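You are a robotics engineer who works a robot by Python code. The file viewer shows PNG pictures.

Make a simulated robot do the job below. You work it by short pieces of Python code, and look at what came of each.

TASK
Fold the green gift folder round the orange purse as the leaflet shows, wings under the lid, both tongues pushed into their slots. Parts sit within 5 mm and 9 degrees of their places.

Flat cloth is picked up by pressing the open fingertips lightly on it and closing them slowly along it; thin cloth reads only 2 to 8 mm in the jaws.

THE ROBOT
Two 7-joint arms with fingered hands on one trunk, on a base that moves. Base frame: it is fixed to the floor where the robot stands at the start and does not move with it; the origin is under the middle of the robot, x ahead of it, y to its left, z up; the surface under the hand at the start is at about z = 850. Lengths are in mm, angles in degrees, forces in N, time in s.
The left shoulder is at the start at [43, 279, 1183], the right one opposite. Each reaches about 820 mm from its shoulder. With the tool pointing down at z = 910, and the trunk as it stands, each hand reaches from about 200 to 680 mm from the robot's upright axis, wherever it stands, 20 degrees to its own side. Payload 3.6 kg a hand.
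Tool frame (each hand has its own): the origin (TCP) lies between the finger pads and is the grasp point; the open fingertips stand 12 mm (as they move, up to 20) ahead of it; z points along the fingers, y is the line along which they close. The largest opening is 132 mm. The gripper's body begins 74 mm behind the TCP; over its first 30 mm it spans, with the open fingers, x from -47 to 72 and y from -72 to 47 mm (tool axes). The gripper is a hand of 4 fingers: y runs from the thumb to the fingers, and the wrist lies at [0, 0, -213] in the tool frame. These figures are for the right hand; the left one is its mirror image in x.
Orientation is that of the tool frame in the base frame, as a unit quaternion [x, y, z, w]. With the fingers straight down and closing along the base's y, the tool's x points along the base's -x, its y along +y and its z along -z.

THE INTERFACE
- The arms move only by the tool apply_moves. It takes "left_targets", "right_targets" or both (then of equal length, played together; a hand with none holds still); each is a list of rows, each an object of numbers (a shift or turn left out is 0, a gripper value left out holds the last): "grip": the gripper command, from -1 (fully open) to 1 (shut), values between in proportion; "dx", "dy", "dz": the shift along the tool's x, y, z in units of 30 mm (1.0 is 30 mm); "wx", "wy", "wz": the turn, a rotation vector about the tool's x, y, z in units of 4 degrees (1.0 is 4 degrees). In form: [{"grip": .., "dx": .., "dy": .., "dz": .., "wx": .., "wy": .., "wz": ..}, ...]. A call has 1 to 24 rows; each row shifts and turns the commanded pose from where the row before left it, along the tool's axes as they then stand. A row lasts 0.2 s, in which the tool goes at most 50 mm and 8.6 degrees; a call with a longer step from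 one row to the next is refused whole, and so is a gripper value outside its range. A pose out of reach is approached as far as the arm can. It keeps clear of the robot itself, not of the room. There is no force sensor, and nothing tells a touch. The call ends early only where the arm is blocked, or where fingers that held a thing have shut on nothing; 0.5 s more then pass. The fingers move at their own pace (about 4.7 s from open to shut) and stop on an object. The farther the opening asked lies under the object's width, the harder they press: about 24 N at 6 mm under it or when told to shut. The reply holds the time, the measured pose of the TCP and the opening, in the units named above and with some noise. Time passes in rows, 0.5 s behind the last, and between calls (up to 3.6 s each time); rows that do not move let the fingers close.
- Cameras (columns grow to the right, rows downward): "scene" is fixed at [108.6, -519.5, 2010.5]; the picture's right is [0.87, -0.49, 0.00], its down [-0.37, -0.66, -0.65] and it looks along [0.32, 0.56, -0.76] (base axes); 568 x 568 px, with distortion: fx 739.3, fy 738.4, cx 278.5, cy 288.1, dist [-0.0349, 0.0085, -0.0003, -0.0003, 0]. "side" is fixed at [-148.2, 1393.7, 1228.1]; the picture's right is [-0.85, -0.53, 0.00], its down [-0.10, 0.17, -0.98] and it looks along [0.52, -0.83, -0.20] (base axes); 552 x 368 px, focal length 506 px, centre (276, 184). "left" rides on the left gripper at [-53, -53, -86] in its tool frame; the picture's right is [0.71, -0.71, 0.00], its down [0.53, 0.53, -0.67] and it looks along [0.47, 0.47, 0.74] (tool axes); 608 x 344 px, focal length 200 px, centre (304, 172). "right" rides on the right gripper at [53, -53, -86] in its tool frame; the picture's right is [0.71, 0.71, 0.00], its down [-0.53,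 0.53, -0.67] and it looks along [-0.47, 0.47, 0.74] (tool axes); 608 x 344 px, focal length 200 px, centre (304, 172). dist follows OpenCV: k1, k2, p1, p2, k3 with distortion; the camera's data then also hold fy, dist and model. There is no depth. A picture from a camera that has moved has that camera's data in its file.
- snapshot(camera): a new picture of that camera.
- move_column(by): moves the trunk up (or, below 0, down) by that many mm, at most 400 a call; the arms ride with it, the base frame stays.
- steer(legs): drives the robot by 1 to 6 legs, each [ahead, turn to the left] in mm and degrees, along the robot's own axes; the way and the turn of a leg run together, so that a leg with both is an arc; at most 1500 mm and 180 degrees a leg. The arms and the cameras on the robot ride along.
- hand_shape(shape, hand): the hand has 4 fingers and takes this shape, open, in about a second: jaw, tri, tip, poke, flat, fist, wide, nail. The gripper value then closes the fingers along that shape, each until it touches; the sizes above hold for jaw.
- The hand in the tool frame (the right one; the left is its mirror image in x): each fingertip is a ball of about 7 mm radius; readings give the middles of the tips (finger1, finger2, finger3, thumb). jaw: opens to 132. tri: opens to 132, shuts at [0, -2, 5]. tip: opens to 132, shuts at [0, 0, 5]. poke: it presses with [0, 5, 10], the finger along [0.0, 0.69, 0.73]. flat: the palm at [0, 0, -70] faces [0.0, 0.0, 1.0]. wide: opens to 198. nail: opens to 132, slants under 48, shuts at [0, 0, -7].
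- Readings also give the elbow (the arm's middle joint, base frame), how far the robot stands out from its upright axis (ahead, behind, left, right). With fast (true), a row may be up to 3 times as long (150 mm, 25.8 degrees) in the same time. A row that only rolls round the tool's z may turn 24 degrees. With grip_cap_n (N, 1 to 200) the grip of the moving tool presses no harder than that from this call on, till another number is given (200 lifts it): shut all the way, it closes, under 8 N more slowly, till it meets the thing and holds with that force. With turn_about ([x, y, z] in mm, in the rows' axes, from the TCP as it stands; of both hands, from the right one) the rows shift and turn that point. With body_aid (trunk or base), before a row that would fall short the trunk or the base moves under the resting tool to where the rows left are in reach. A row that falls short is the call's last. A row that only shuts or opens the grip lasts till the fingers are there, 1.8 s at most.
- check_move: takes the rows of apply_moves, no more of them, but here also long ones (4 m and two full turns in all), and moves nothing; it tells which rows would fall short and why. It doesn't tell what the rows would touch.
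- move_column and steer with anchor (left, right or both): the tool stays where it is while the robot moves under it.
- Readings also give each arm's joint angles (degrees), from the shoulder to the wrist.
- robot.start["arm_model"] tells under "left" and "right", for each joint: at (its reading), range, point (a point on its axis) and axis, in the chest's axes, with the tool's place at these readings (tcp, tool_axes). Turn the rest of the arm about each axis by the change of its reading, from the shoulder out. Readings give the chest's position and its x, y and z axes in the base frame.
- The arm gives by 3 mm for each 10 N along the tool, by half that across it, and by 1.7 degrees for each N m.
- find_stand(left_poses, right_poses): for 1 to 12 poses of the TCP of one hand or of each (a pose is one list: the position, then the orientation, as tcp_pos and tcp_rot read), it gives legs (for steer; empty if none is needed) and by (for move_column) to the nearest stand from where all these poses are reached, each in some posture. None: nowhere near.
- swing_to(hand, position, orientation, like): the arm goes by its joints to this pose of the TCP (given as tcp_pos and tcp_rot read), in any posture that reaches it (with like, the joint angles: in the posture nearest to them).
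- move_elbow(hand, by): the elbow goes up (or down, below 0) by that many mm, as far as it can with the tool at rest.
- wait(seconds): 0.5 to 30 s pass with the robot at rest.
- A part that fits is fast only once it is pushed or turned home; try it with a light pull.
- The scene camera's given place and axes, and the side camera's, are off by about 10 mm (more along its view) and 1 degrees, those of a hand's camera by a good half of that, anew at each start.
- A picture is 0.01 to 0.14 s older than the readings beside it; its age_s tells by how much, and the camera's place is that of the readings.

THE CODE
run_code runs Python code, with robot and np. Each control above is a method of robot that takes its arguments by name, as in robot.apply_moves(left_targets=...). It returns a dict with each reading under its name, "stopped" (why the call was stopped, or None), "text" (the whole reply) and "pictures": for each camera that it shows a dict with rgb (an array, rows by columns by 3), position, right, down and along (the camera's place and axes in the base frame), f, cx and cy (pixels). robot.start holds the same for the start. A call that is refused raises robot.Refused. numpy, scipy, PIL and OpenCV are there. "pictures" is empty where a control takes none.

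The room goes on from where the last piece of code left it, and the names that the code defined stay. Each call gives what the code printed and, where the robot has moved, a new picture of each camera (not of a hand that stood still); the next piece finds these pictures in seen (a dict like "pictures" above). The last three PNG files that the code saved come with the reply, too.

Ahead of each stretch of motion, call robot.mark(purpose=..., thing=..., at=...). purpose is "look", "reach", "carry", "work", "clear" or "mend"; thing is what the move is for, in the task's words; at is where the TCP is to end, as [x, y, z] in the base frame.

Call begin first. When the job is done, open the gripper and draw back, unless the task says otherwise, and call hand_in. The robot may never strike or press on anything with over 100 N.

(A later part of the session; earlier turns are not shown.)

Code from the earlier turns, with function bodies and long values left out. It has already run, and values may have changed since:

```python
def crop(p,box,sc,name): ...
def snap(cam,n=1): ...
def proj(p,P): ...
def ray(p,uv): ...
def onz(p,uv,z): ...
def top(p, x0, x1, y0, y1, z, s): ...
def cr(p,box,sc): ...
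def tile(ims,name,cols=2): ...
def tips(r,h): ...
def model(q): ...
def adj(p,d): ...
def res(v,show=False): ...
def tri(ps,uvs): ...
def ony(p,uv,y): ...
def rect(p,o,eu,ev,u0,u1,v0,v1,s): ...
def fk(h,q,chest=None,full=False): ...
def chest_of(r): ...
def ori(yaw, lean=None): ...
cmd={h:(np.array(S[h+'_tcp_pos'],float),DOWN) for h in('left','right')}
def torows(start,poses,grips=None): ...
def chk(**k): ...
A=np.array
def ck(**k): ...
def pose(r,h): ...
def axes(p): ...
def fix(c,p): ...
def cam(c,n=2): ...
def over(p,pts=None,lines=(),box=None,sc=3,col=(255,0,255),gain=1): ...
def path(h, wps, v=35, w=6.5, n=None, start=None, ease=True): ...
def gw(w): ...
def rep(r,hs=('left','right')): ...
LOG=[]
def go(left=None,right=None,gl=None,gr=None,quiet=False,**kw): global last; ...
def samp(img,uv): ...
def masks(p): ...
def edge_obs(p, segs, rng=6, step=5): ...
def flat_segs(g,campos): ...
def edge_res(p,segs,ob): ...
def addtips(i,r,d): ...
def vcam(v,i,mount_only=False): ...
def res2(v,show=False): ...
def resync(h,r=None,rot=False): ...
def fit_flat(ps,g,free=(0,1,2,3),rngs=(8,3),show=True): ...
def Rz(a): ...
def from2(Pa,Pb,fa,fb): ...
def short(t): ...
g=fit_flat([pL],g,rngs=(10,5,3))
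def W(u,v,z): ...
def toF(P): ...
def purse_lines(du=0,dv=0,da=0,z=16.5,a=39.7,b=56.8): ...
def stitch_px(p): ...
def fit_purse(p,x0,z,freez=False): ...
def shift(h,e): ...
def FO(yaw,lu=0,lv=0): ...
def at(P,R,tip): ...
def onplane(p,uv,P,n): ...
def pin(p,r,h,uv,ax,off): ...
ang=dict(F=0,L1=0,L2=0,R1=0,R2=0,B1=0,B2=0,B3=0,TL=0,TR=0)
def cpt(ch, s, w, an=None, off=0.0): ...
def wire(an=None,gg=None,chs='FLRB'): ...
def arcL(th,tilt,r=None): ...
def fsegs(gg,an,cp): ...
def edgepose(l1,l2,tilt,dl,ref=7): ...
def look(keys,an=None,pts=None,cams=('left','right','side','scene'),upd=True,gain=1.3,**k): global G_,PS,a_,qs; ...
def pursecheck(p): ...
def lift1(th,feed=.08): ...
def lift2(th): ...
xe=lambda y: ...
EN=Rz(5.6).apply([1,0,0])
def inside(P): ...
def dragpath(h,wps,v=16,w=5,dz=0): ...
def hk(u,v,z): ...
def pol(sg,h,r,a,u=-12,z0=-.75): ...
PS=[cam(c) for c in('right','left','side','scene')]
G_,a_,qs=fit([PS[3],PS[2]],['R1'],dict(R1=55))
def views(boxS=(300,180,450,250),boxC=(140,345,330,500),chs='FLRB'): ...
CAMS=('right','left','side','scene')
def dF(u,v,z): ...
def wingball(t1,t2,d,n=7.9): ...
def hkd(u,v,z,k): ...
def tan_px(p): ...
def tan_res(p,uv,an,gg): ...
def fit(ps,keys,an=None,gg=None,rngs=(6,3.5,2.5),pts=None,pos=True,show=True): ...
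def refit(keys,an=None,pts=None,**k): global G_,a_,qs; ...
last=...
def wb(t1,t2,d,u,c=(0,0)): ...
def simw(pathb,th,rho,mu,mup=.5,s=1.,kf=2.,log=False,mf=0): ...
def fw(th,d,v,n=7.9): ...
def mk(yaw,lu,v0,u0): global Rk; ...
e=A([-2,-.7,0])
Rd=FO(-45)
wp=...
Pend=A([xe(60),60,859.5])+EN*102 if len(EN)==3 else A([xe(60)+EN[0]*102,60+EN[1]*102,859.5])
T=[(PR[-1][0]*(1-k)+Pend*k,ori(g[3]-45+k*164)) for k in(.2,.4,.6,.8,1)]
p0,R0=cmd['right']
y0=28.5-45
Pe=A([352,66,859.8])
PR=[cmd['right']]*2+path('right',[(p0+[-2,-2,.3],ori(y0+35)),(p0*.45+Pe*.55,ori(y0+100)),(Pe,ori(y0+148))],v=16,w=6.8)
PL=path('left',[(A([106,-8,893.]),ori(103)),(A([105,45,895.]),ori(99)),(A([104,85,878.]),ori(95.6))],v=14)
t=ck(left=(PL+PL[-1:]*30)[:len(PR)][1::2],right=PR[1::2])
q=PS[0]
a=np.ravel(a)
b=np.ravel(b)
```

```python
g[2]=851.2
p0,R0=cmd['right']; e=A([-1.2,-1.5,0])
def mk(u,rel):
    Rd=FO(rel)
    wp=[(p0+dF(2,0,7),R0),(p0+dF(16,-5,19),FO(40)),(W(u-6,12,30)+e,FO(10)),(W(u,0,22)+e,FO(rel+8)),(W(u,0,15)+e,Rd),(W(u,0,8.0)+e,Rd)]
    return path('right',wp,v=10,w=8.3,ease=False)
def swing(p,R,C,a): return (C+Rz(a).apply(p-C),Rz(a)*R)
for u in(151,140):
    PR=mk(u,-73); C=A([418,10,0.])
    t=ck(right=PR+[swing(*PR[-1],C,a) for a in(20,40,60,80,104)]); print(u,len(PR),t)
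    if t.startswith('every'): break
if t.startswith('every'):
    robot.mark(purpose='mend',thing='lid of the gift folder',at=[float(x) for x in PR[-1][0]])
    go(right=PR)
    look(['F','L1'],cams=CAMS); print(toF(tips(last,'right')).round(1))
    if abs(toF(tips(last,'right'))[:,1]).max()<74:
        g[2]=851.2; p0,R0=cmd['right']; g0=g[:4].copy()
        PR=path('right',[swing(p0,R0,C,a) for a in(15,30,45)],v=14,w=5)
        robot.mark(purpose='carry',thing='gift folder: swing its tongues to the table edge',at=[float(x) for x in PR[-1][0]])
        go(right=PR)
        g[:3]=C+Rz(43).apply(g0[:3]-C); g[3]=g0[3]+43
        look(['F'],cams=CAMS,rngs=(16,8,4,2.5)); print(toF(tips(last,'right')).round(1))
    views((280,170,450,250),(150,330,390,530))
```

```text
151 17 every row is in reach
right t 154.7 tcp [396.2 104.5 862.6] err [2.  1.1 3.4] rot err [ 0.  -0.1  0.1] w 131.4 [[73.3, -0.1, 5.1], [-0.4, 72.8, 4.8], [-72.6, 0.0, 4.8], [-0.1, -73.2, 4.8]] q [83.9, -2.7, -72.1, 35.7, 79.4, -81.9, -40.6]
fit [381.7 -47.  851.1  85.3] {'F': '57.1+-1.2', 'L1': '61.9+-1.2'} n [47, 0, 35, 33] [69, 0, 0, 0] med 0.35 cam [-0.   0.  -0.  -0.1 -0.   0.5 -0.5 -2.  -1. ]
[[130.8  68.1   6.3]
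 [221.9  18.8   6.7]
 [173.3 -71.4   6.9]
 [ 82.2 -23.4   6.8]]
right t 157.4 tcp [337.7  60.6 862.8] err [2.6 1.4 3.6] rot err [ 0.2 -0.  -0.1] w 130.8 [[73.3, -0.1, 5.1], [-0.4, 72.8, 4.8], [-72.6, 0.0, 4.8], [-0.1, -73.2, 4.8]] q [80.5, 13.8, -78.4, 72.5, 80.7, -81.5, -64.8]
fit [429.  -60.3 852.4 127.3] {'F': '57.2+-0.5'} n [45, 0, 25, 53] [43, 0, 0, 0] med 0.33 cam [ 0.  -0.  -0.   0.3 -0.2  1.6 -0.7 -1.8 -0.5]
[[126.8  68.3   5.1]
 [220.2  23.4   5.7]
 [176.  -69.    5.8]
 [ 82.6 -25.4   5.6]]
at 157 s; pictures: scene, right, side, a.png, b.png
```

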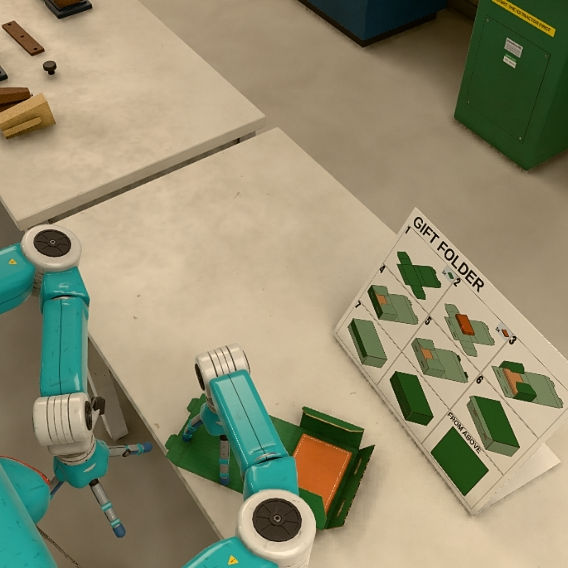

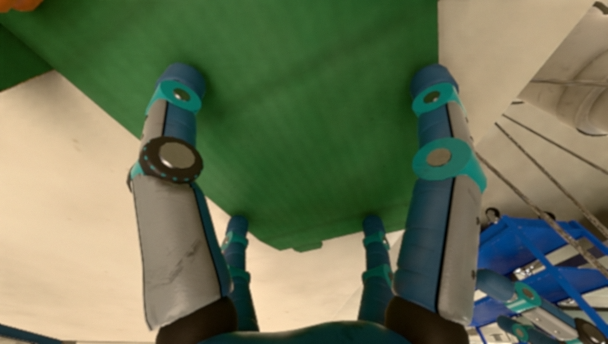

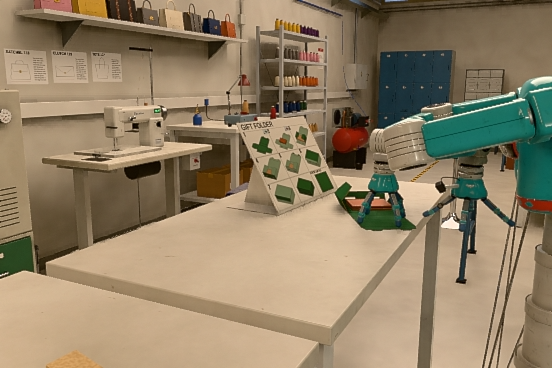

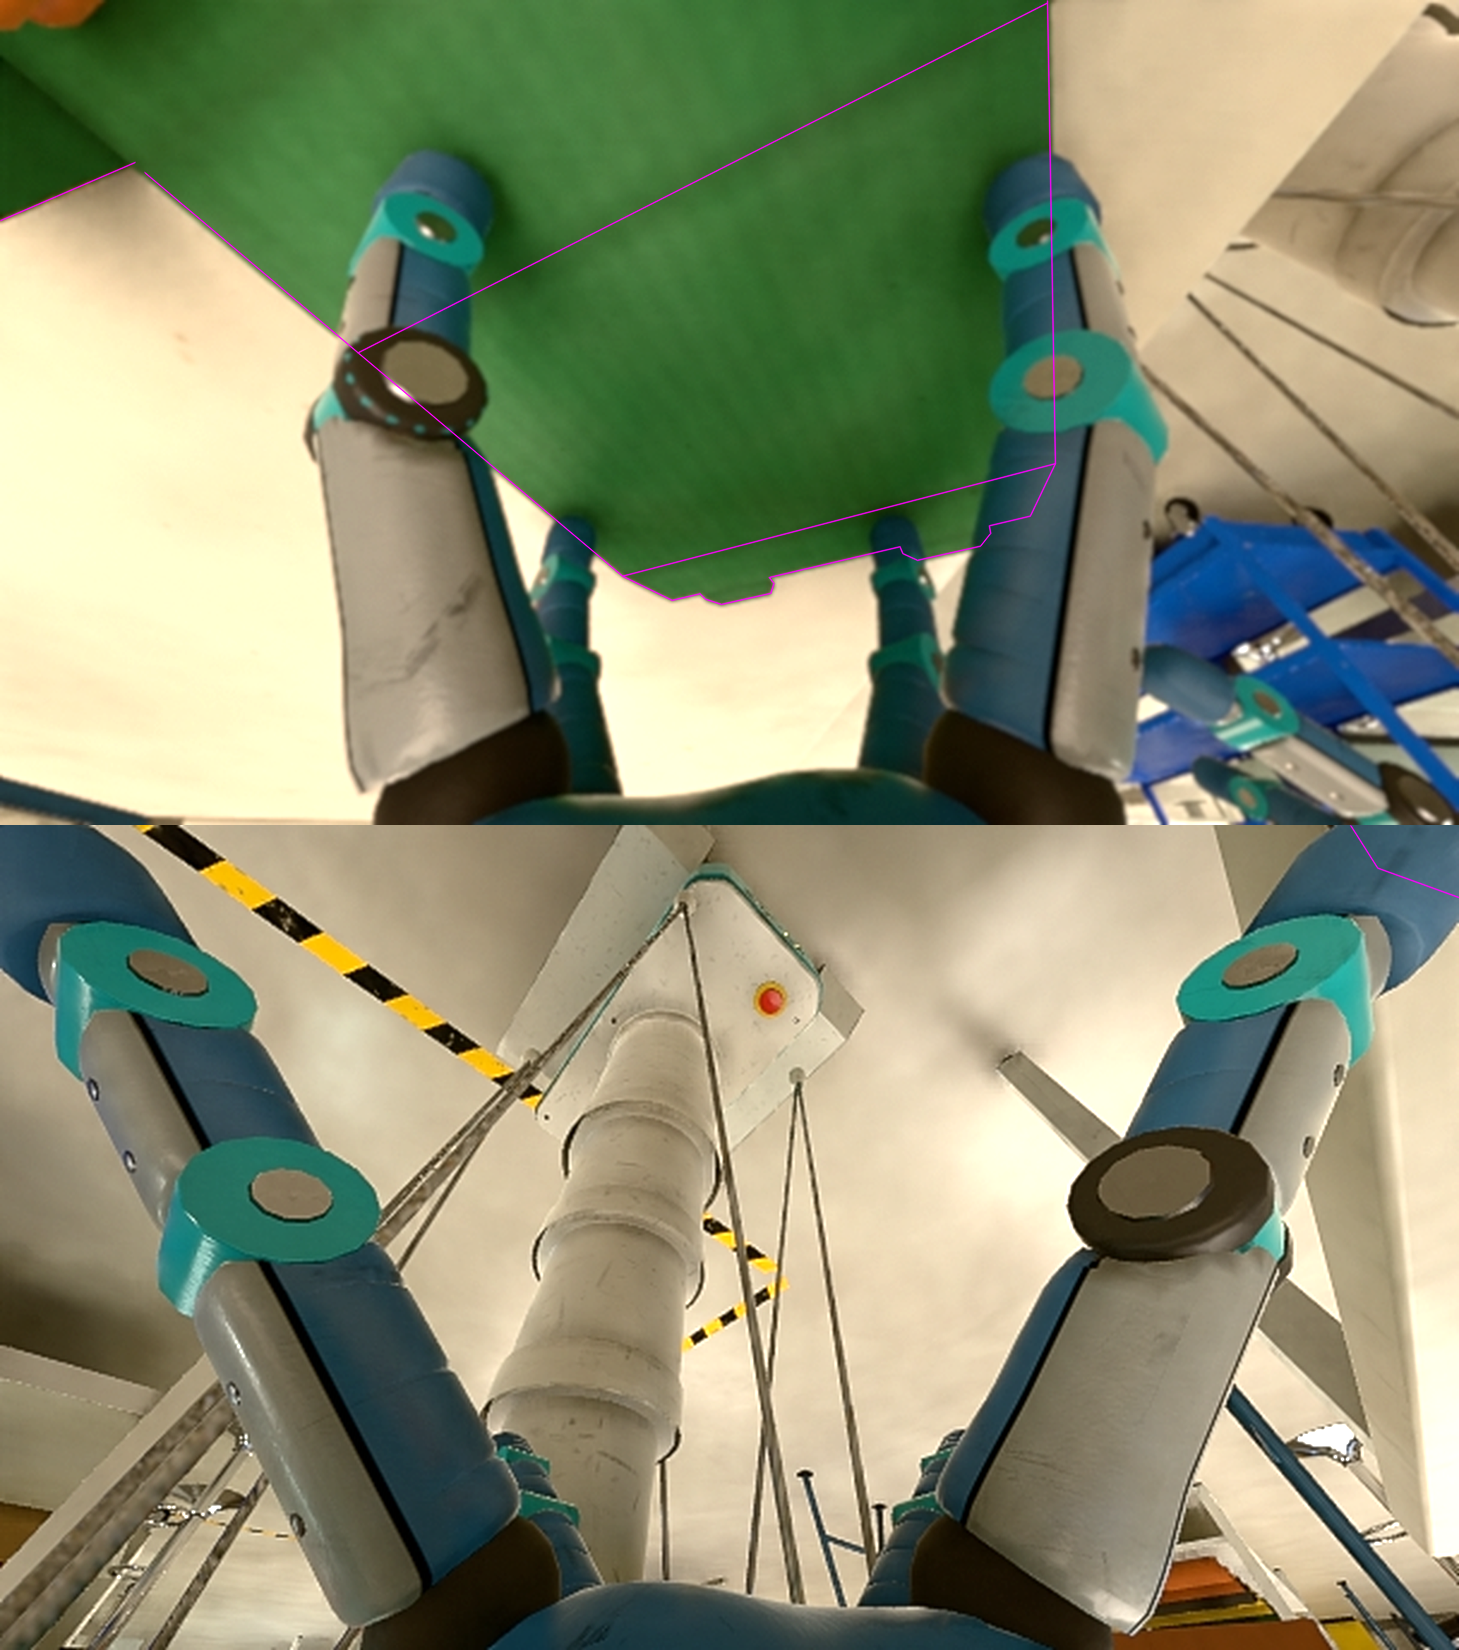

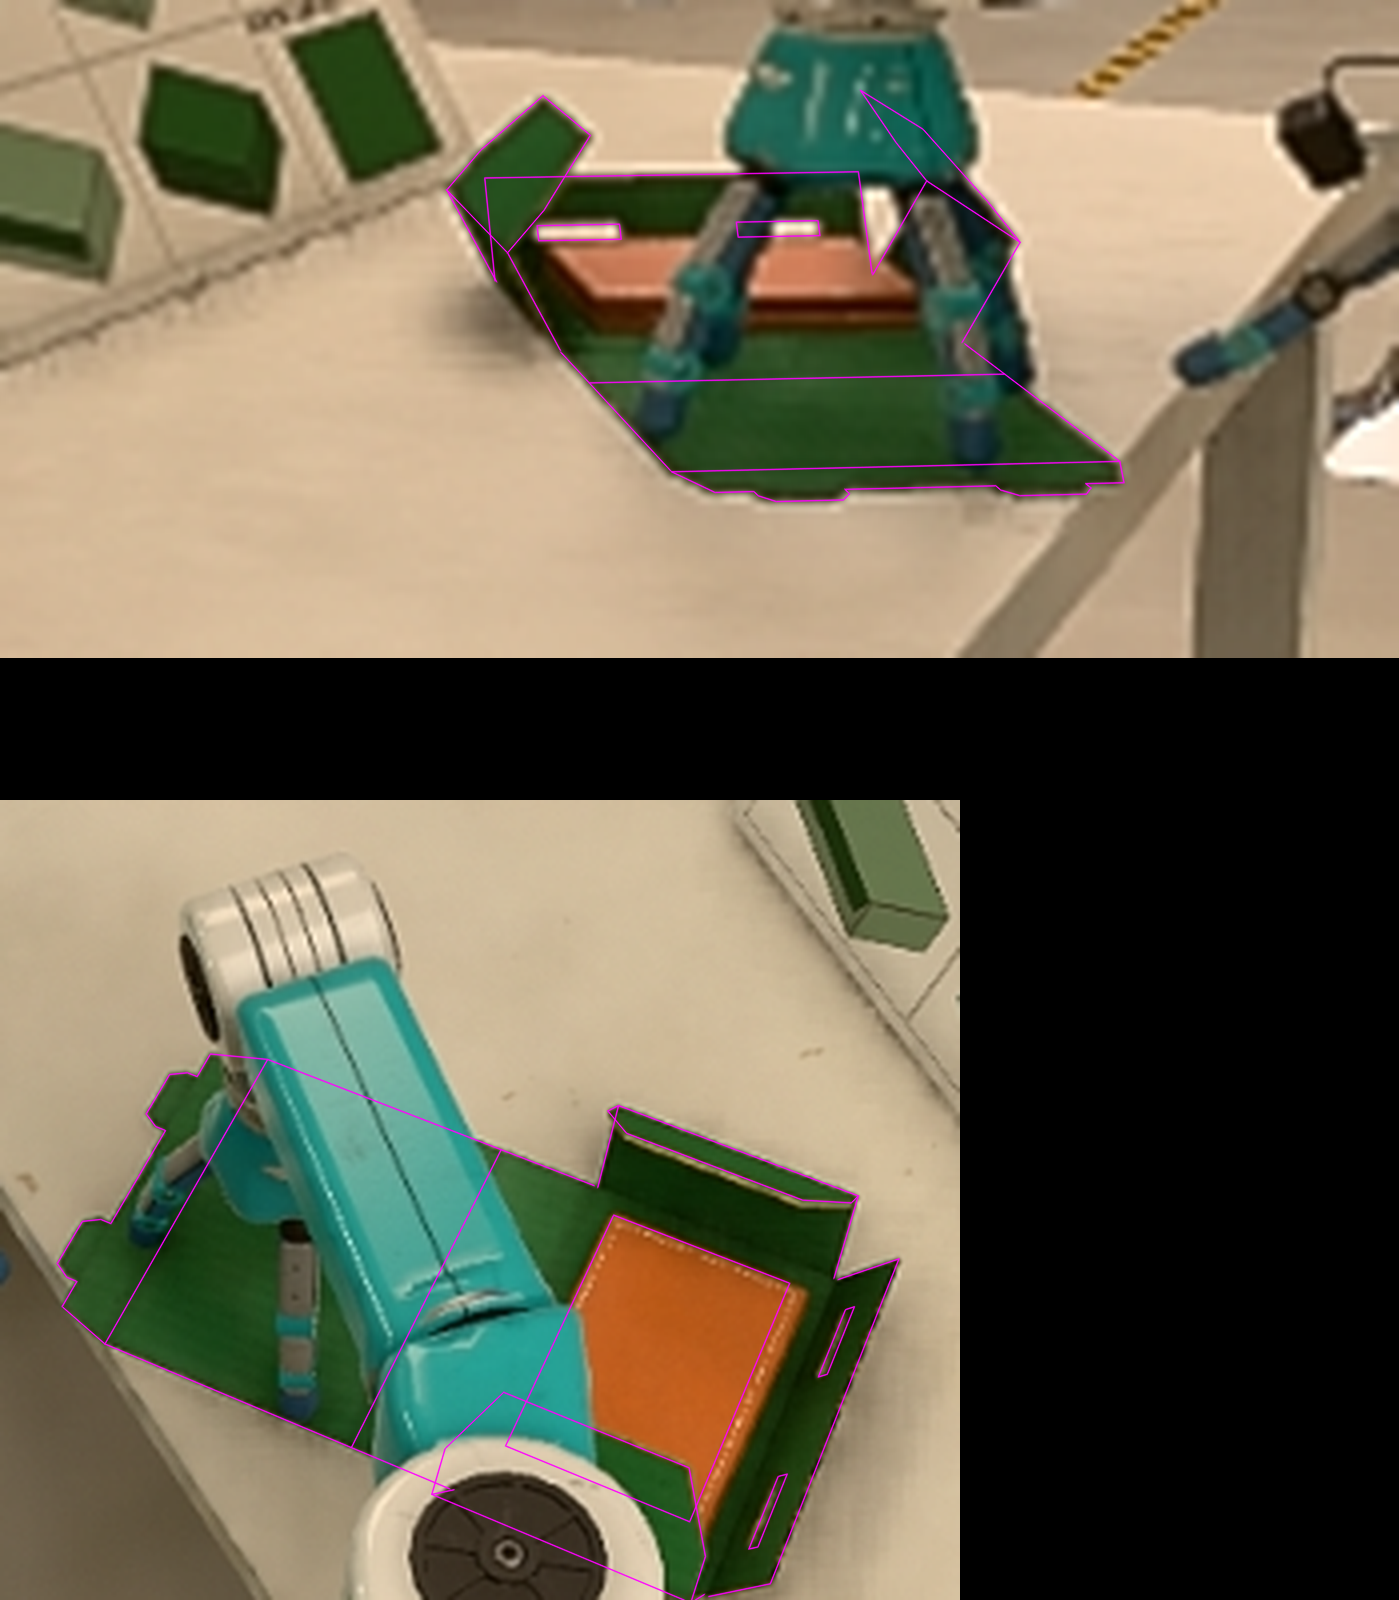

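```python
g[2]=851.2; p0,R0=cmd['right']; g0=g[:4].copy(); C=A([422.8,3.1,0])
PR=path('right',[swing(p0,R0,C,a) for a in(15,30,45,59.5)],v=14,w=5)
t=ck(right=PR); assert t.startswith('every'),t
robot.mark(purpose='carry',thing='gift folder: swing its tongues to the table edge',at=[float(x) for x in PR[-1][0]])
go(right=PR)
g[:3]=C+Rz(58).apply(g0[:3]-C); g[3]=g0[3]+58
look(['F'],cams=CAMS,rngs=(16,8,4,2.5)); print(toF(tips(last,'right')).round(1)); print([round(inside(W(239,v,0)),1) for v in(40,-40)])
views((280,170,450,250),(150,330,390,530)); pursecheck(qs[3])
```

```text
right t 160.8 tcp [331.  -43.4 862.2] err [1.  0.6 3. ] rot err [ 0.2 -0.1 -0. ] w 131.3 [[72.9, -1.3, 5.7], [-0.1, 72.0, 5.4], [-72.6, 0.0, 4.8], [-0.1, -71.7, 4.7]] q [78.4, 33.1, -82.4, 94.6, 81.5, -78.0, -121.0]
fit [483.3 -32.5 852.3 182.4] {'F': '58.1+-1.1'} n [40, 12, 34, 43] [6, 135, 0, 0] med 0.39 cam [ 1.   0.5  2.3 -0.3 -0.5  1.7 -0.4 -2.1 -0.7]
[[121.6  70.5   4.1]
 [218.3  33.8   4.3]
 [182.3 -61.8   5.3]
 [ 87.2 -24.9   5.5]]
[np.float64(-9.2), np.float64(-4.8)]
purse [485.66 -35.52 181.67] 74 0.41
purse offset [-2.3  3.2] -0.8
at 161 s; pictures: scene, right, side, a.png, b.png
```

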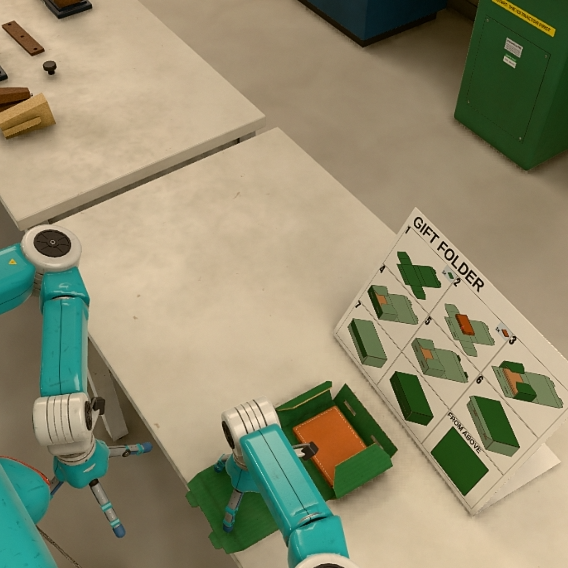

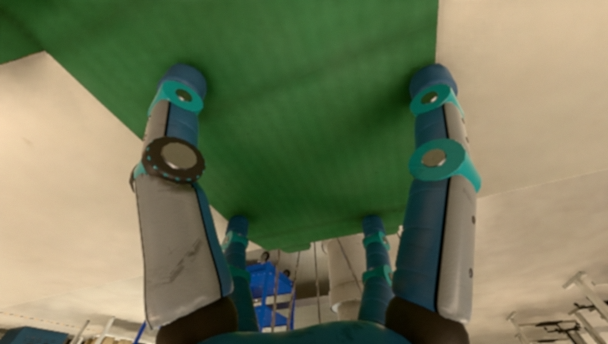

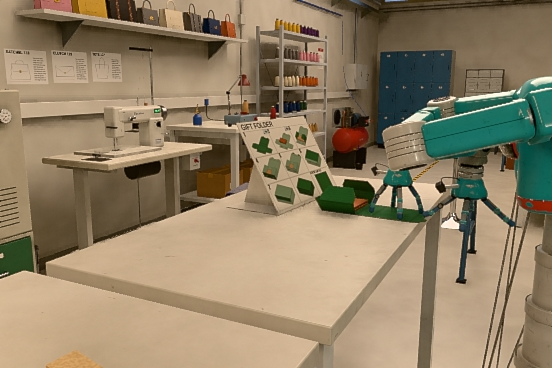

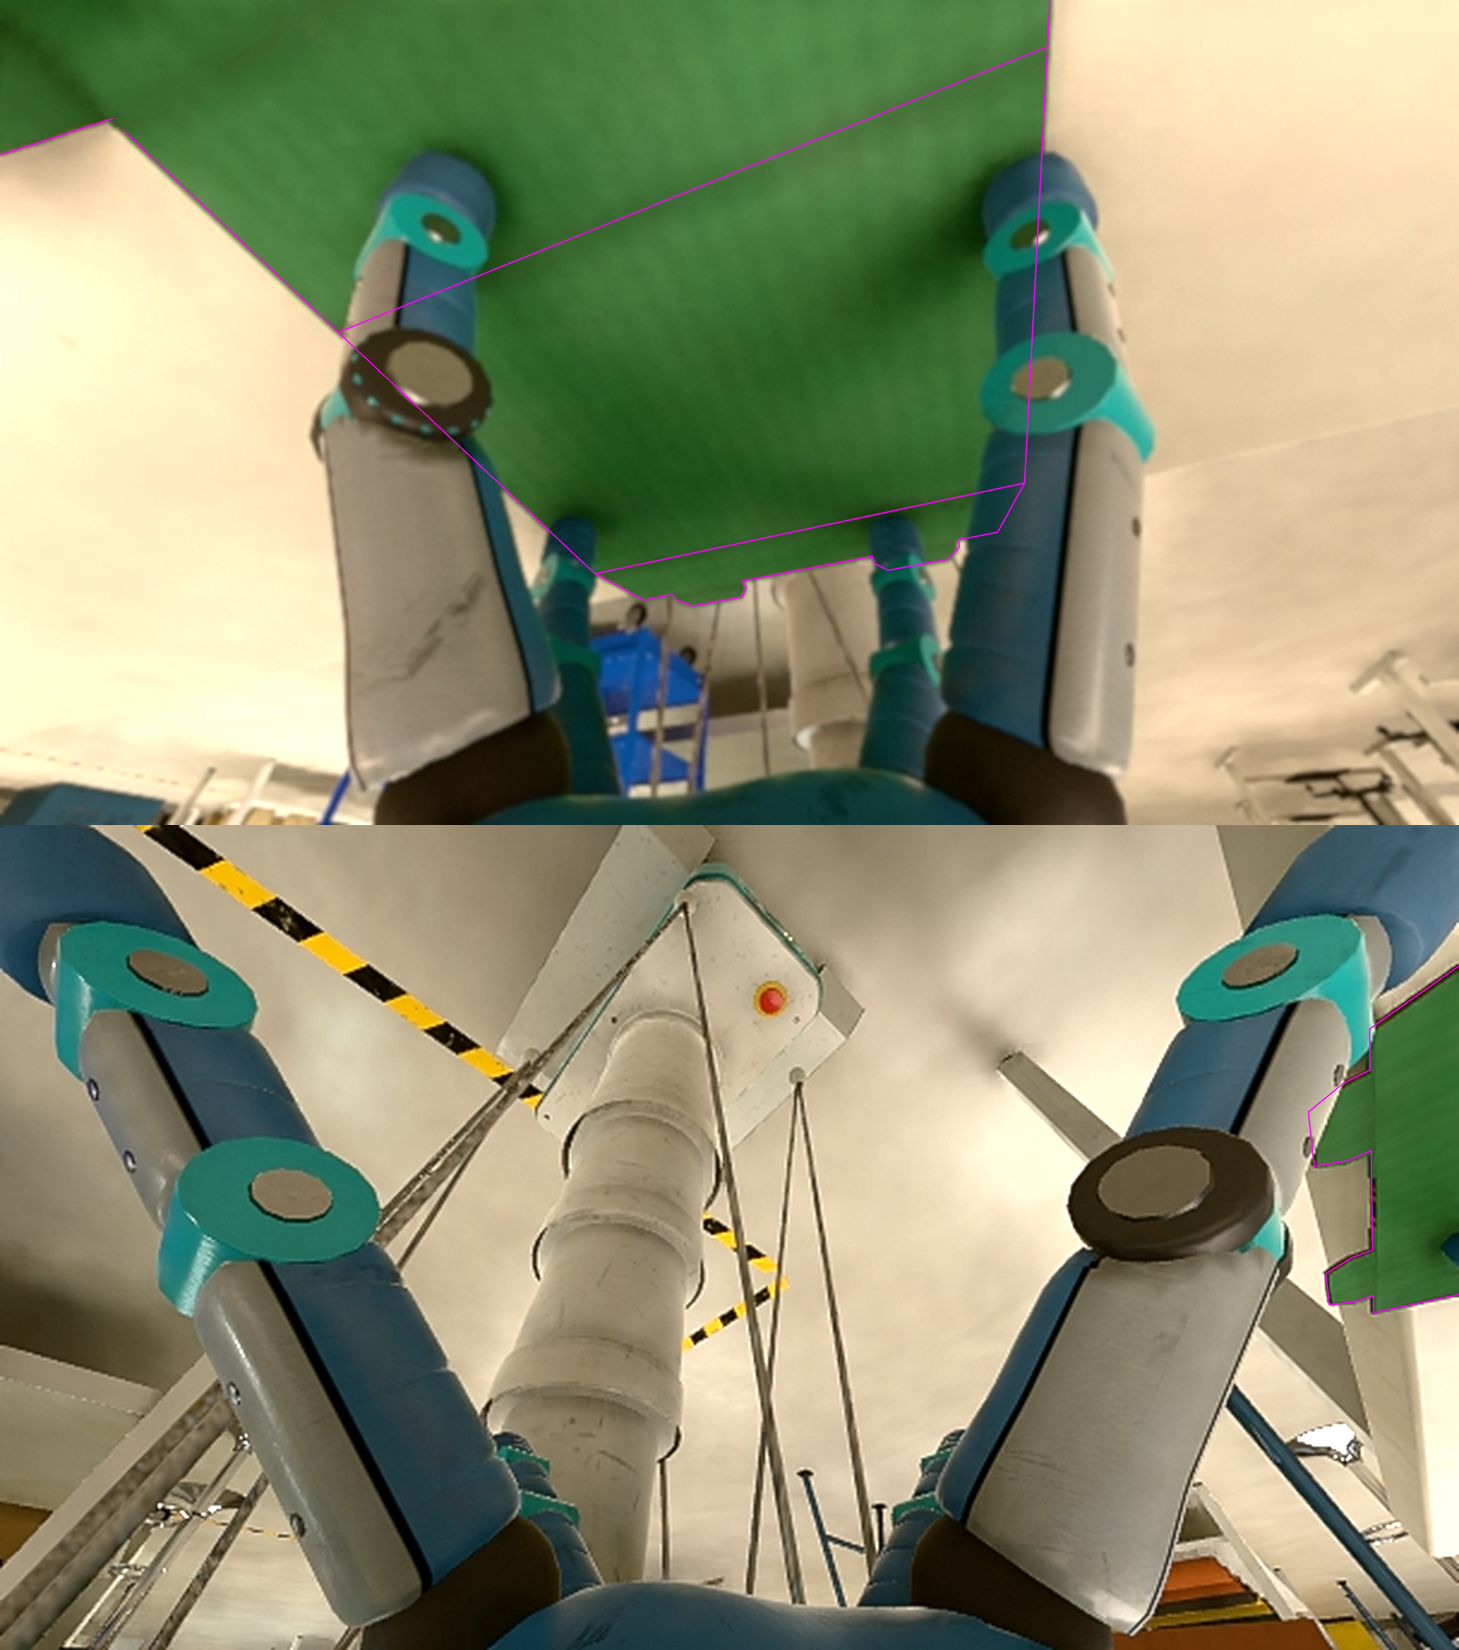

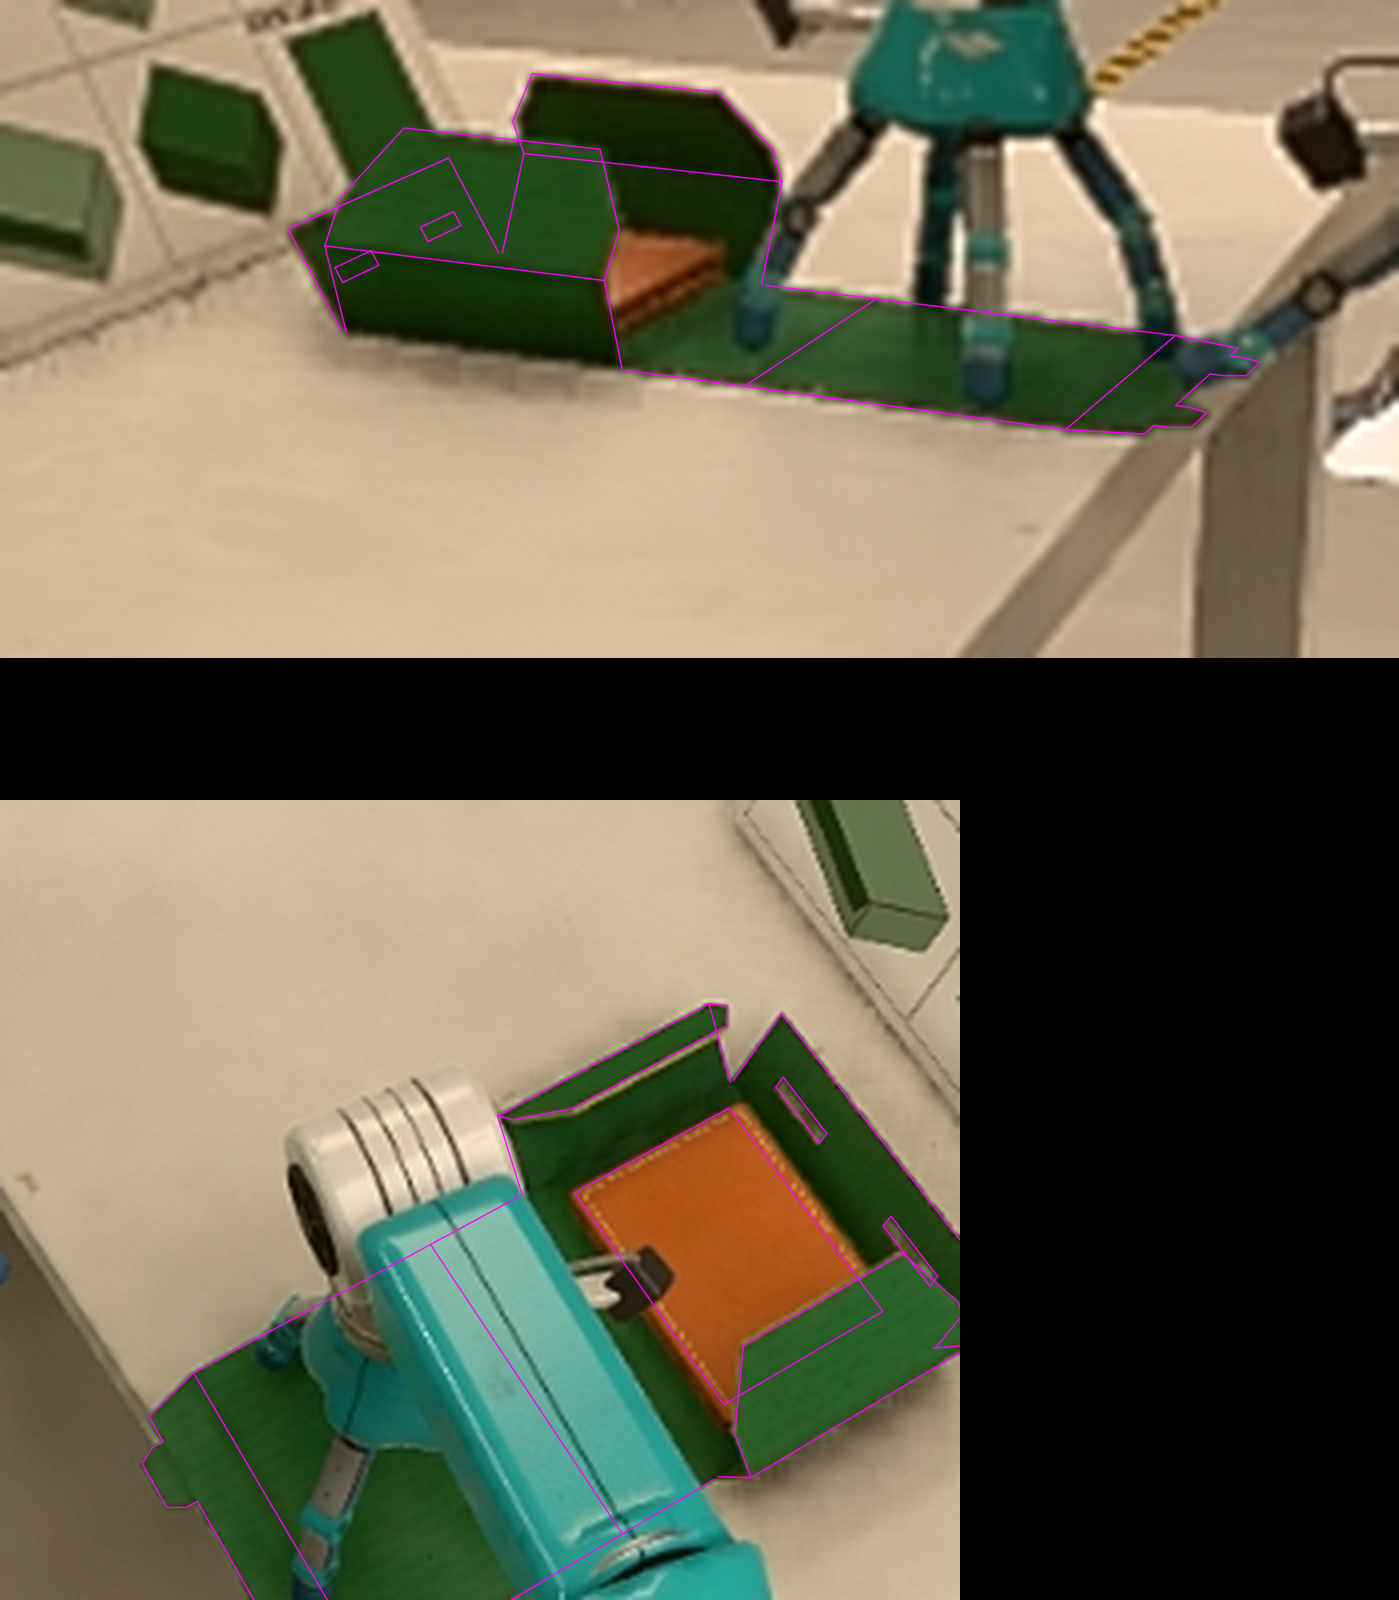

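```python
g[2]=851.2; p0,R0=cmd['right']; e=A([-1,-.6,0]); Rd=FO(-87)
PR=path('right',[(p0+[0,0,9],FO(-68)),(W(152,1,18.5)+e,FO(-80)),(W(152.5,0,15)+e,Rd),(W(152.5,0,8)+e,Rd)],v=7,w=7,ease=False)
Rk=FO(-90); HK=A([0,-104.4,-17.5])
PL=path('left',[hk(266,-46,14),hk(263,-40,-4)],v=22)
t=ck(left=(PL+PL[-1:]*9)[:10],right=(PR+PR[-1:]*9)[:10]); print(t,len(PR),len(PL))
print(ck(left=PL+[hk(263,-40,-13),hk(231,-40,4),hk(263,40,10),hk(263,40,-13),hk(231,40,4)]))
if t.startswith('every'):
    robot.mark(purpose='reach',thing='first tongue of the gift folder',at=[float(x) for x in PL[-1][0]])
    go(left=PL,right=PR)
    look(['F'],cams=CAMS); print(toF(tips(last,'right')).round(1),toF(tips(last,'left')[3]).round(1)); print([round(inside(W(239,v,0)),1) for v in(40,-40)])
def near(P,name='b.png',r=(70,70,22,40)):
    ims=[]; E=[[A([xe(y),y,849.7]) for y in np.arange(-200,200,20)]]
    for q,rr in zip(qs,r):
        H,Wd=q['rgb'].shape[:2]; c=proj(q,P)[0]; x=int(np.clip(c[0],rr,Wd-rr)); y=int(np.clip(c[1],rr,H-rr))
        ims.append(over(q,pts=np.r_[tips(last,'left'),tips(last,'right')],lines=wire()+E,box=(x-rr,y-rr,x+rr,y+rr),sc=350/rr,gain=1.25))
    tile(ims,name,2)
near(W(239,-40,0))
```

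```text
every row is in reach 5 7
every row is in reach
left t 162.7 tcp [113.7  -8.6 828.9] err [-0.8 -0.5 -0.8] rot err [-0.3 -0.  -0. ] w 196.0 [[-104.3, 0.1, -17.6], [0.2, 104.2, -17.1], [103.8, -1.2, -18.0], [-0.1, -103.4, -16.3]] q [72.0, 11.6, -87.1, 114.6, -113.8, 86.6, 112.2]
right t 162.7 tcp [332.4 -37.8 861.8] err [2.5 1.7 2.6] rot err [ 0.3 -0.1 -0.2] w 131.7 [[72.4, -0.4, 5.7], [0.2, 72.8, 5.2], [-72.6, 0.0, 4.8], [-0.3, -72.9, 5.9]] q [77.5, 32.2, -81.0, 93.7, 80.6, -79.1, -99.9]
fit [483.  -32.2 851.4 182.5] {'F': '57.7+-1.1'} n [40, 0, 36, 44] [39, 0, 0, 0] med 0.36 cam [-0.   0.   0.  -0.3 -0.3  1.  -0.7 -2.3 -0.9]
[[146.7  71.4   4.3]
 [223.4   2.9   4.9]
 [154.2 -73.3   6. ]
 [ 77.9  -4.7   4.7]] [264.5 -39.5  -6.2]
[np.float64(-9.4), np.float64(-5.0)]
at 163 s; pictures: scene, right, left, side, a.png, b.png
```

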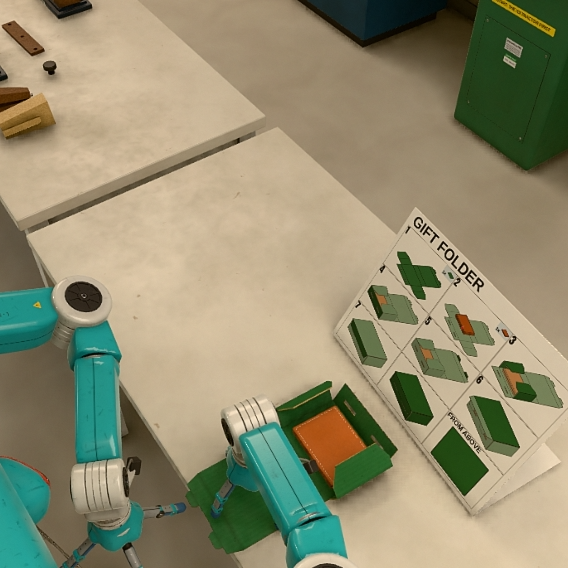

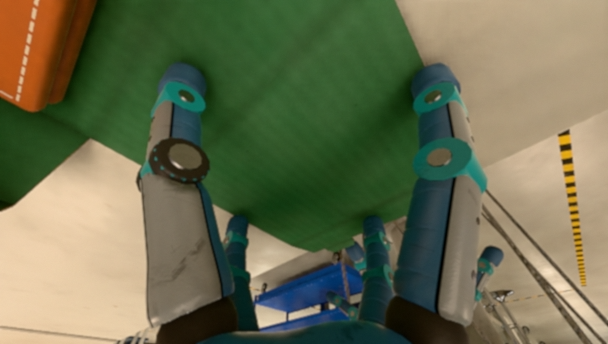

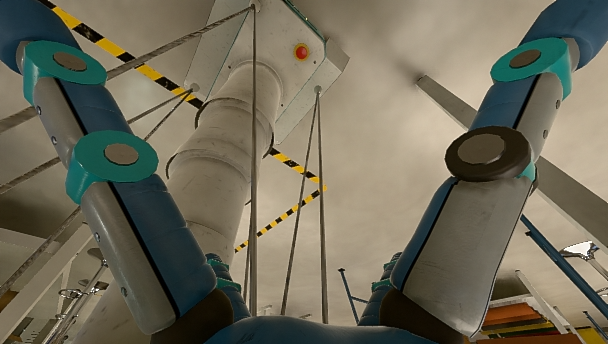

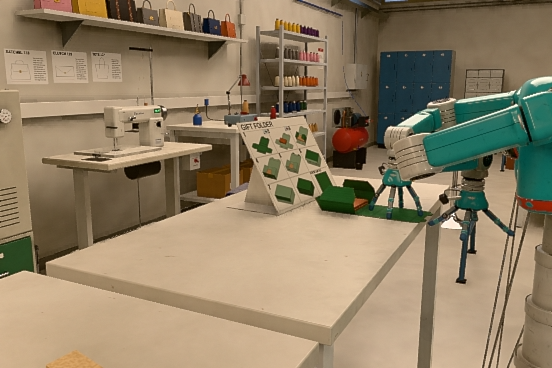

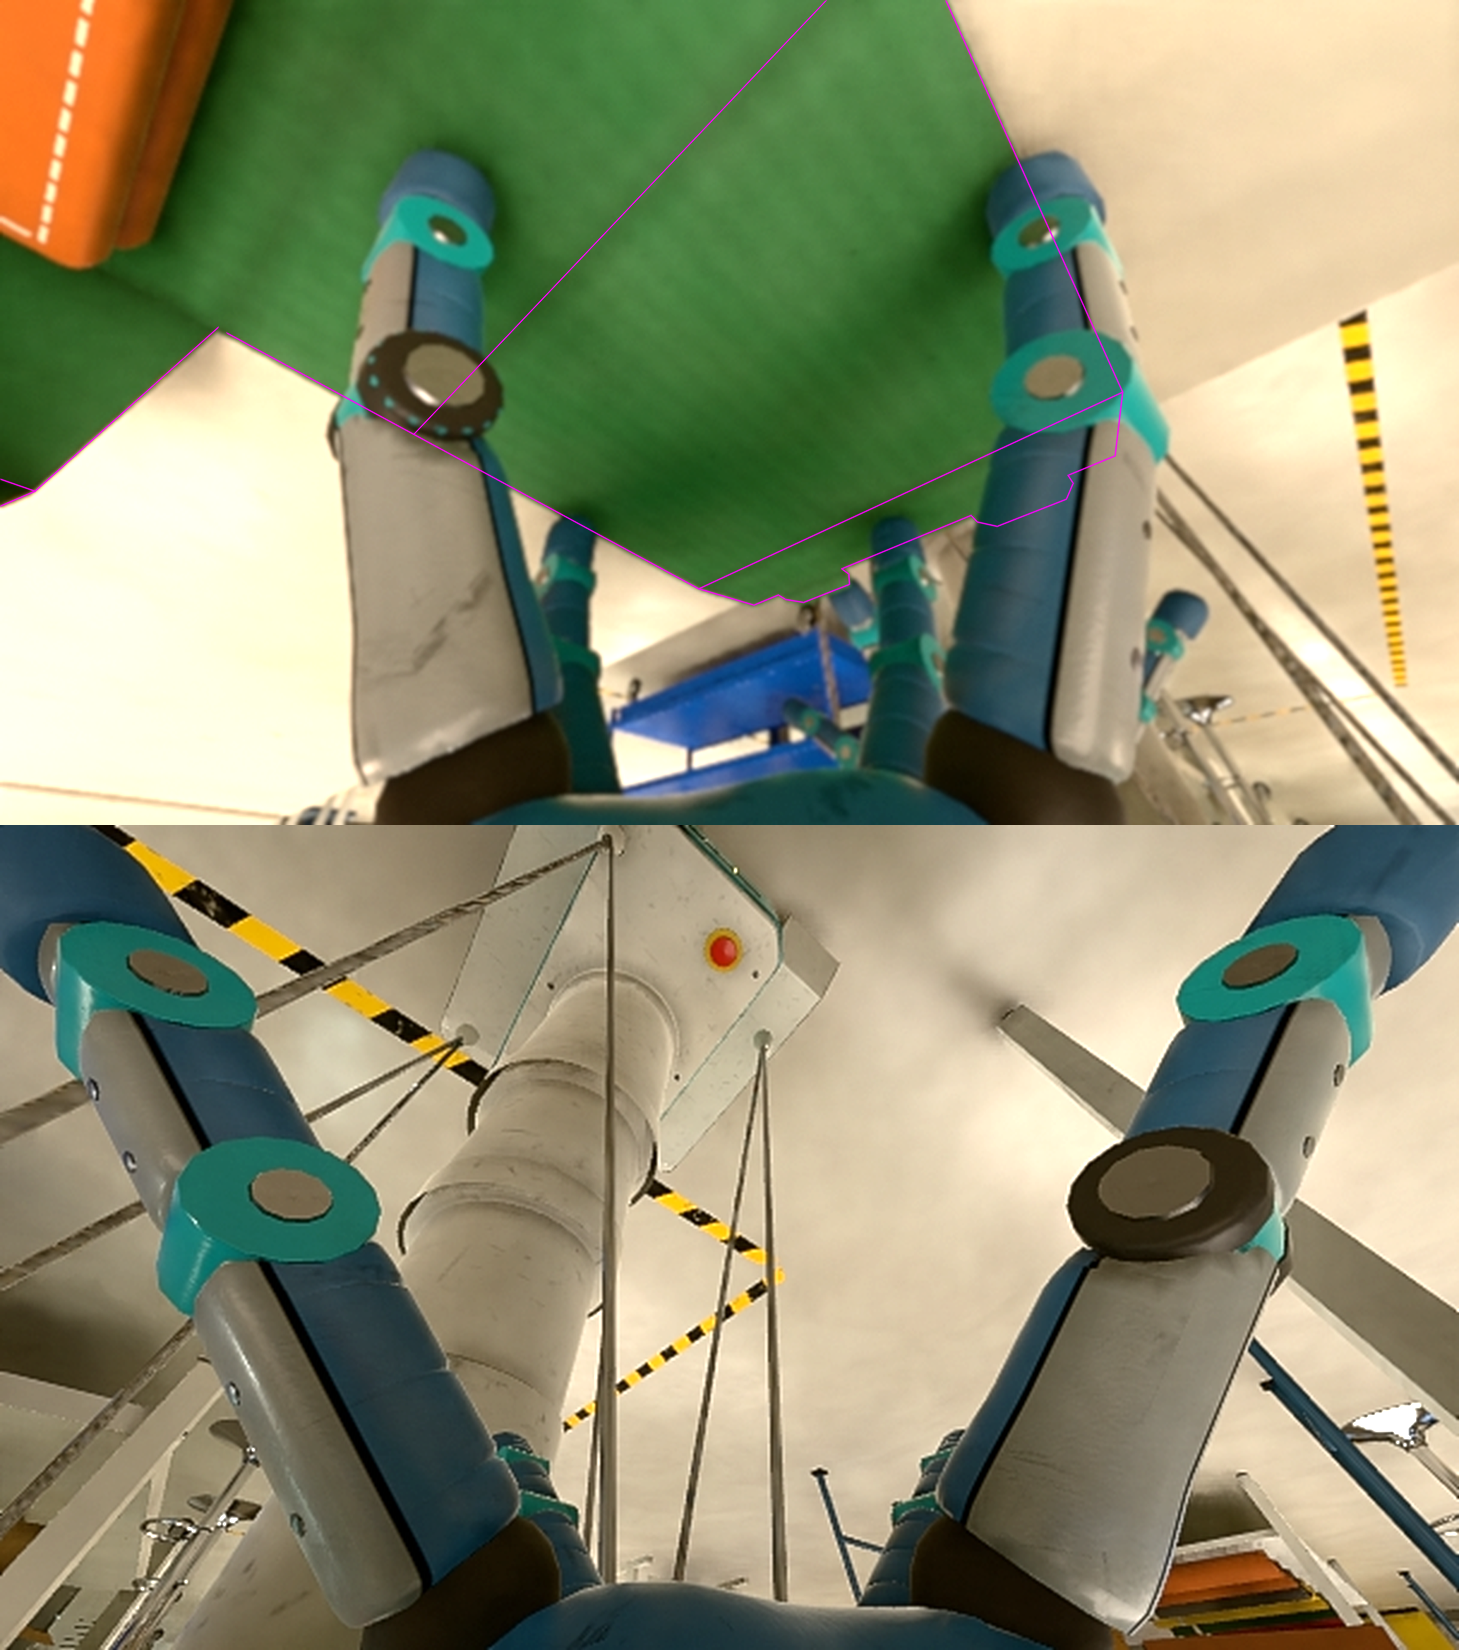

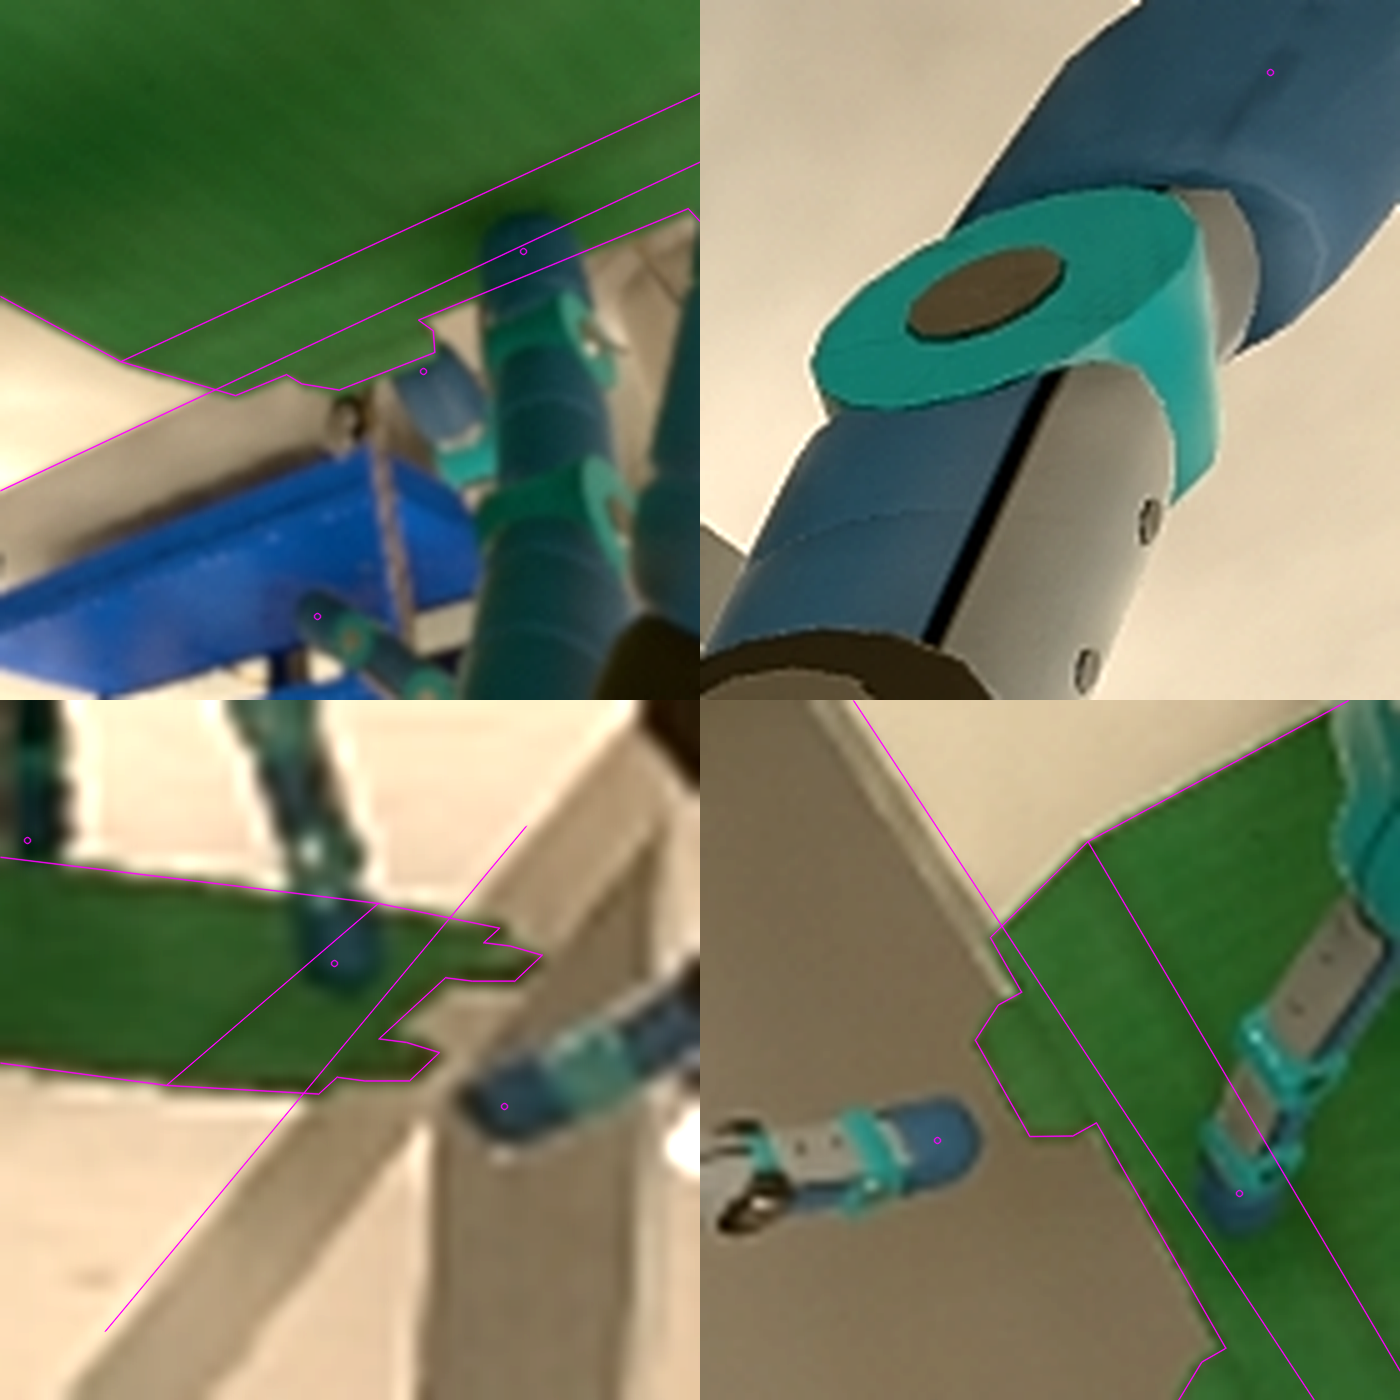

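```python
g[2]=850.6
def tg(t,v,d=9,n=7.9,c=(0,0)):
    a=np.radians(t); return hk(239+d*np.cos(a)+n*np.sin(a)+c[0],v,-.75+d*np.sin(a)-n*np.cos(a)+c[1])
v=-40
PL=path('left',[hk(258,v,-11.5),hk(248.5,v,-11),tg(10,v,8,c=(-.5,1)),tg(40,v,8.5,c=(-1,2)),tg(70,v,c=(-1.5,2)),tg(100,v,c=(-1.5,1)),tg(115,v,c=(-1.5,.5))],v=6)
PR=path('right',[(cmd['right'][0]+[0,0,-2],cmd['right'][1])],n=2)
robot.mark(purpose='work',thing='first tongue of the gift folder',at=[float(x) for x in PL[-1][0]])
go(left=PL,right=PR); print(len(PL))
print(toF(tips(last,'left')[3]).round(1),toF(PL[-1][0]+Rk.apply(HK)).round(1))
look(['TR'],dict(TR=110),cams=CAMS); near(W(239,-40,0))
```

```text
left t 165.2 tcp [134.8  -5.4 843.2] err [-1.5  1.5 -1.1] rot err [-0.4  0.1  0.2] w 196.0 [[-104.3, 0.1, -17.6], [0.2, 104.2, -17.1], [103.8, -1.2, -18.0], [-0.1, -104.8, -19.2]] q [73.7, 13.3, -84.3, 112.9, -110.8, 86.8, 108.6]
right t 165.2 tcp [332.9 -37.7 861.5] err [3.  1.8 4.3] rot err [ 0.3 -0.1 -0.2] w 132.1 [[72.4, -0.4, 5.7], [-0.2, 71.8, 6.5], [-72.6, 0.0, 4.8], [0.2, -72.9, 5.2]] q [77.4, 32.1, -80.9, 93.5, 80.7, -79.1, -100.0]
10
[241.9 -42.1  11.6] [240.9 -40.   11.2]
fit [484.8 -33.7 851.4 181.8] {'TR': '106.7+-3.5'} n [41, 10, 35, 45] [19, 44, 0, 0] med 0.41 cam [ 1.7 -0.1  0.7 -0.4 -0.3  0.9 -0.7 -2.2 -1. ]
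at 165 s; pictures: scene, left, side, a.png, b.png
```

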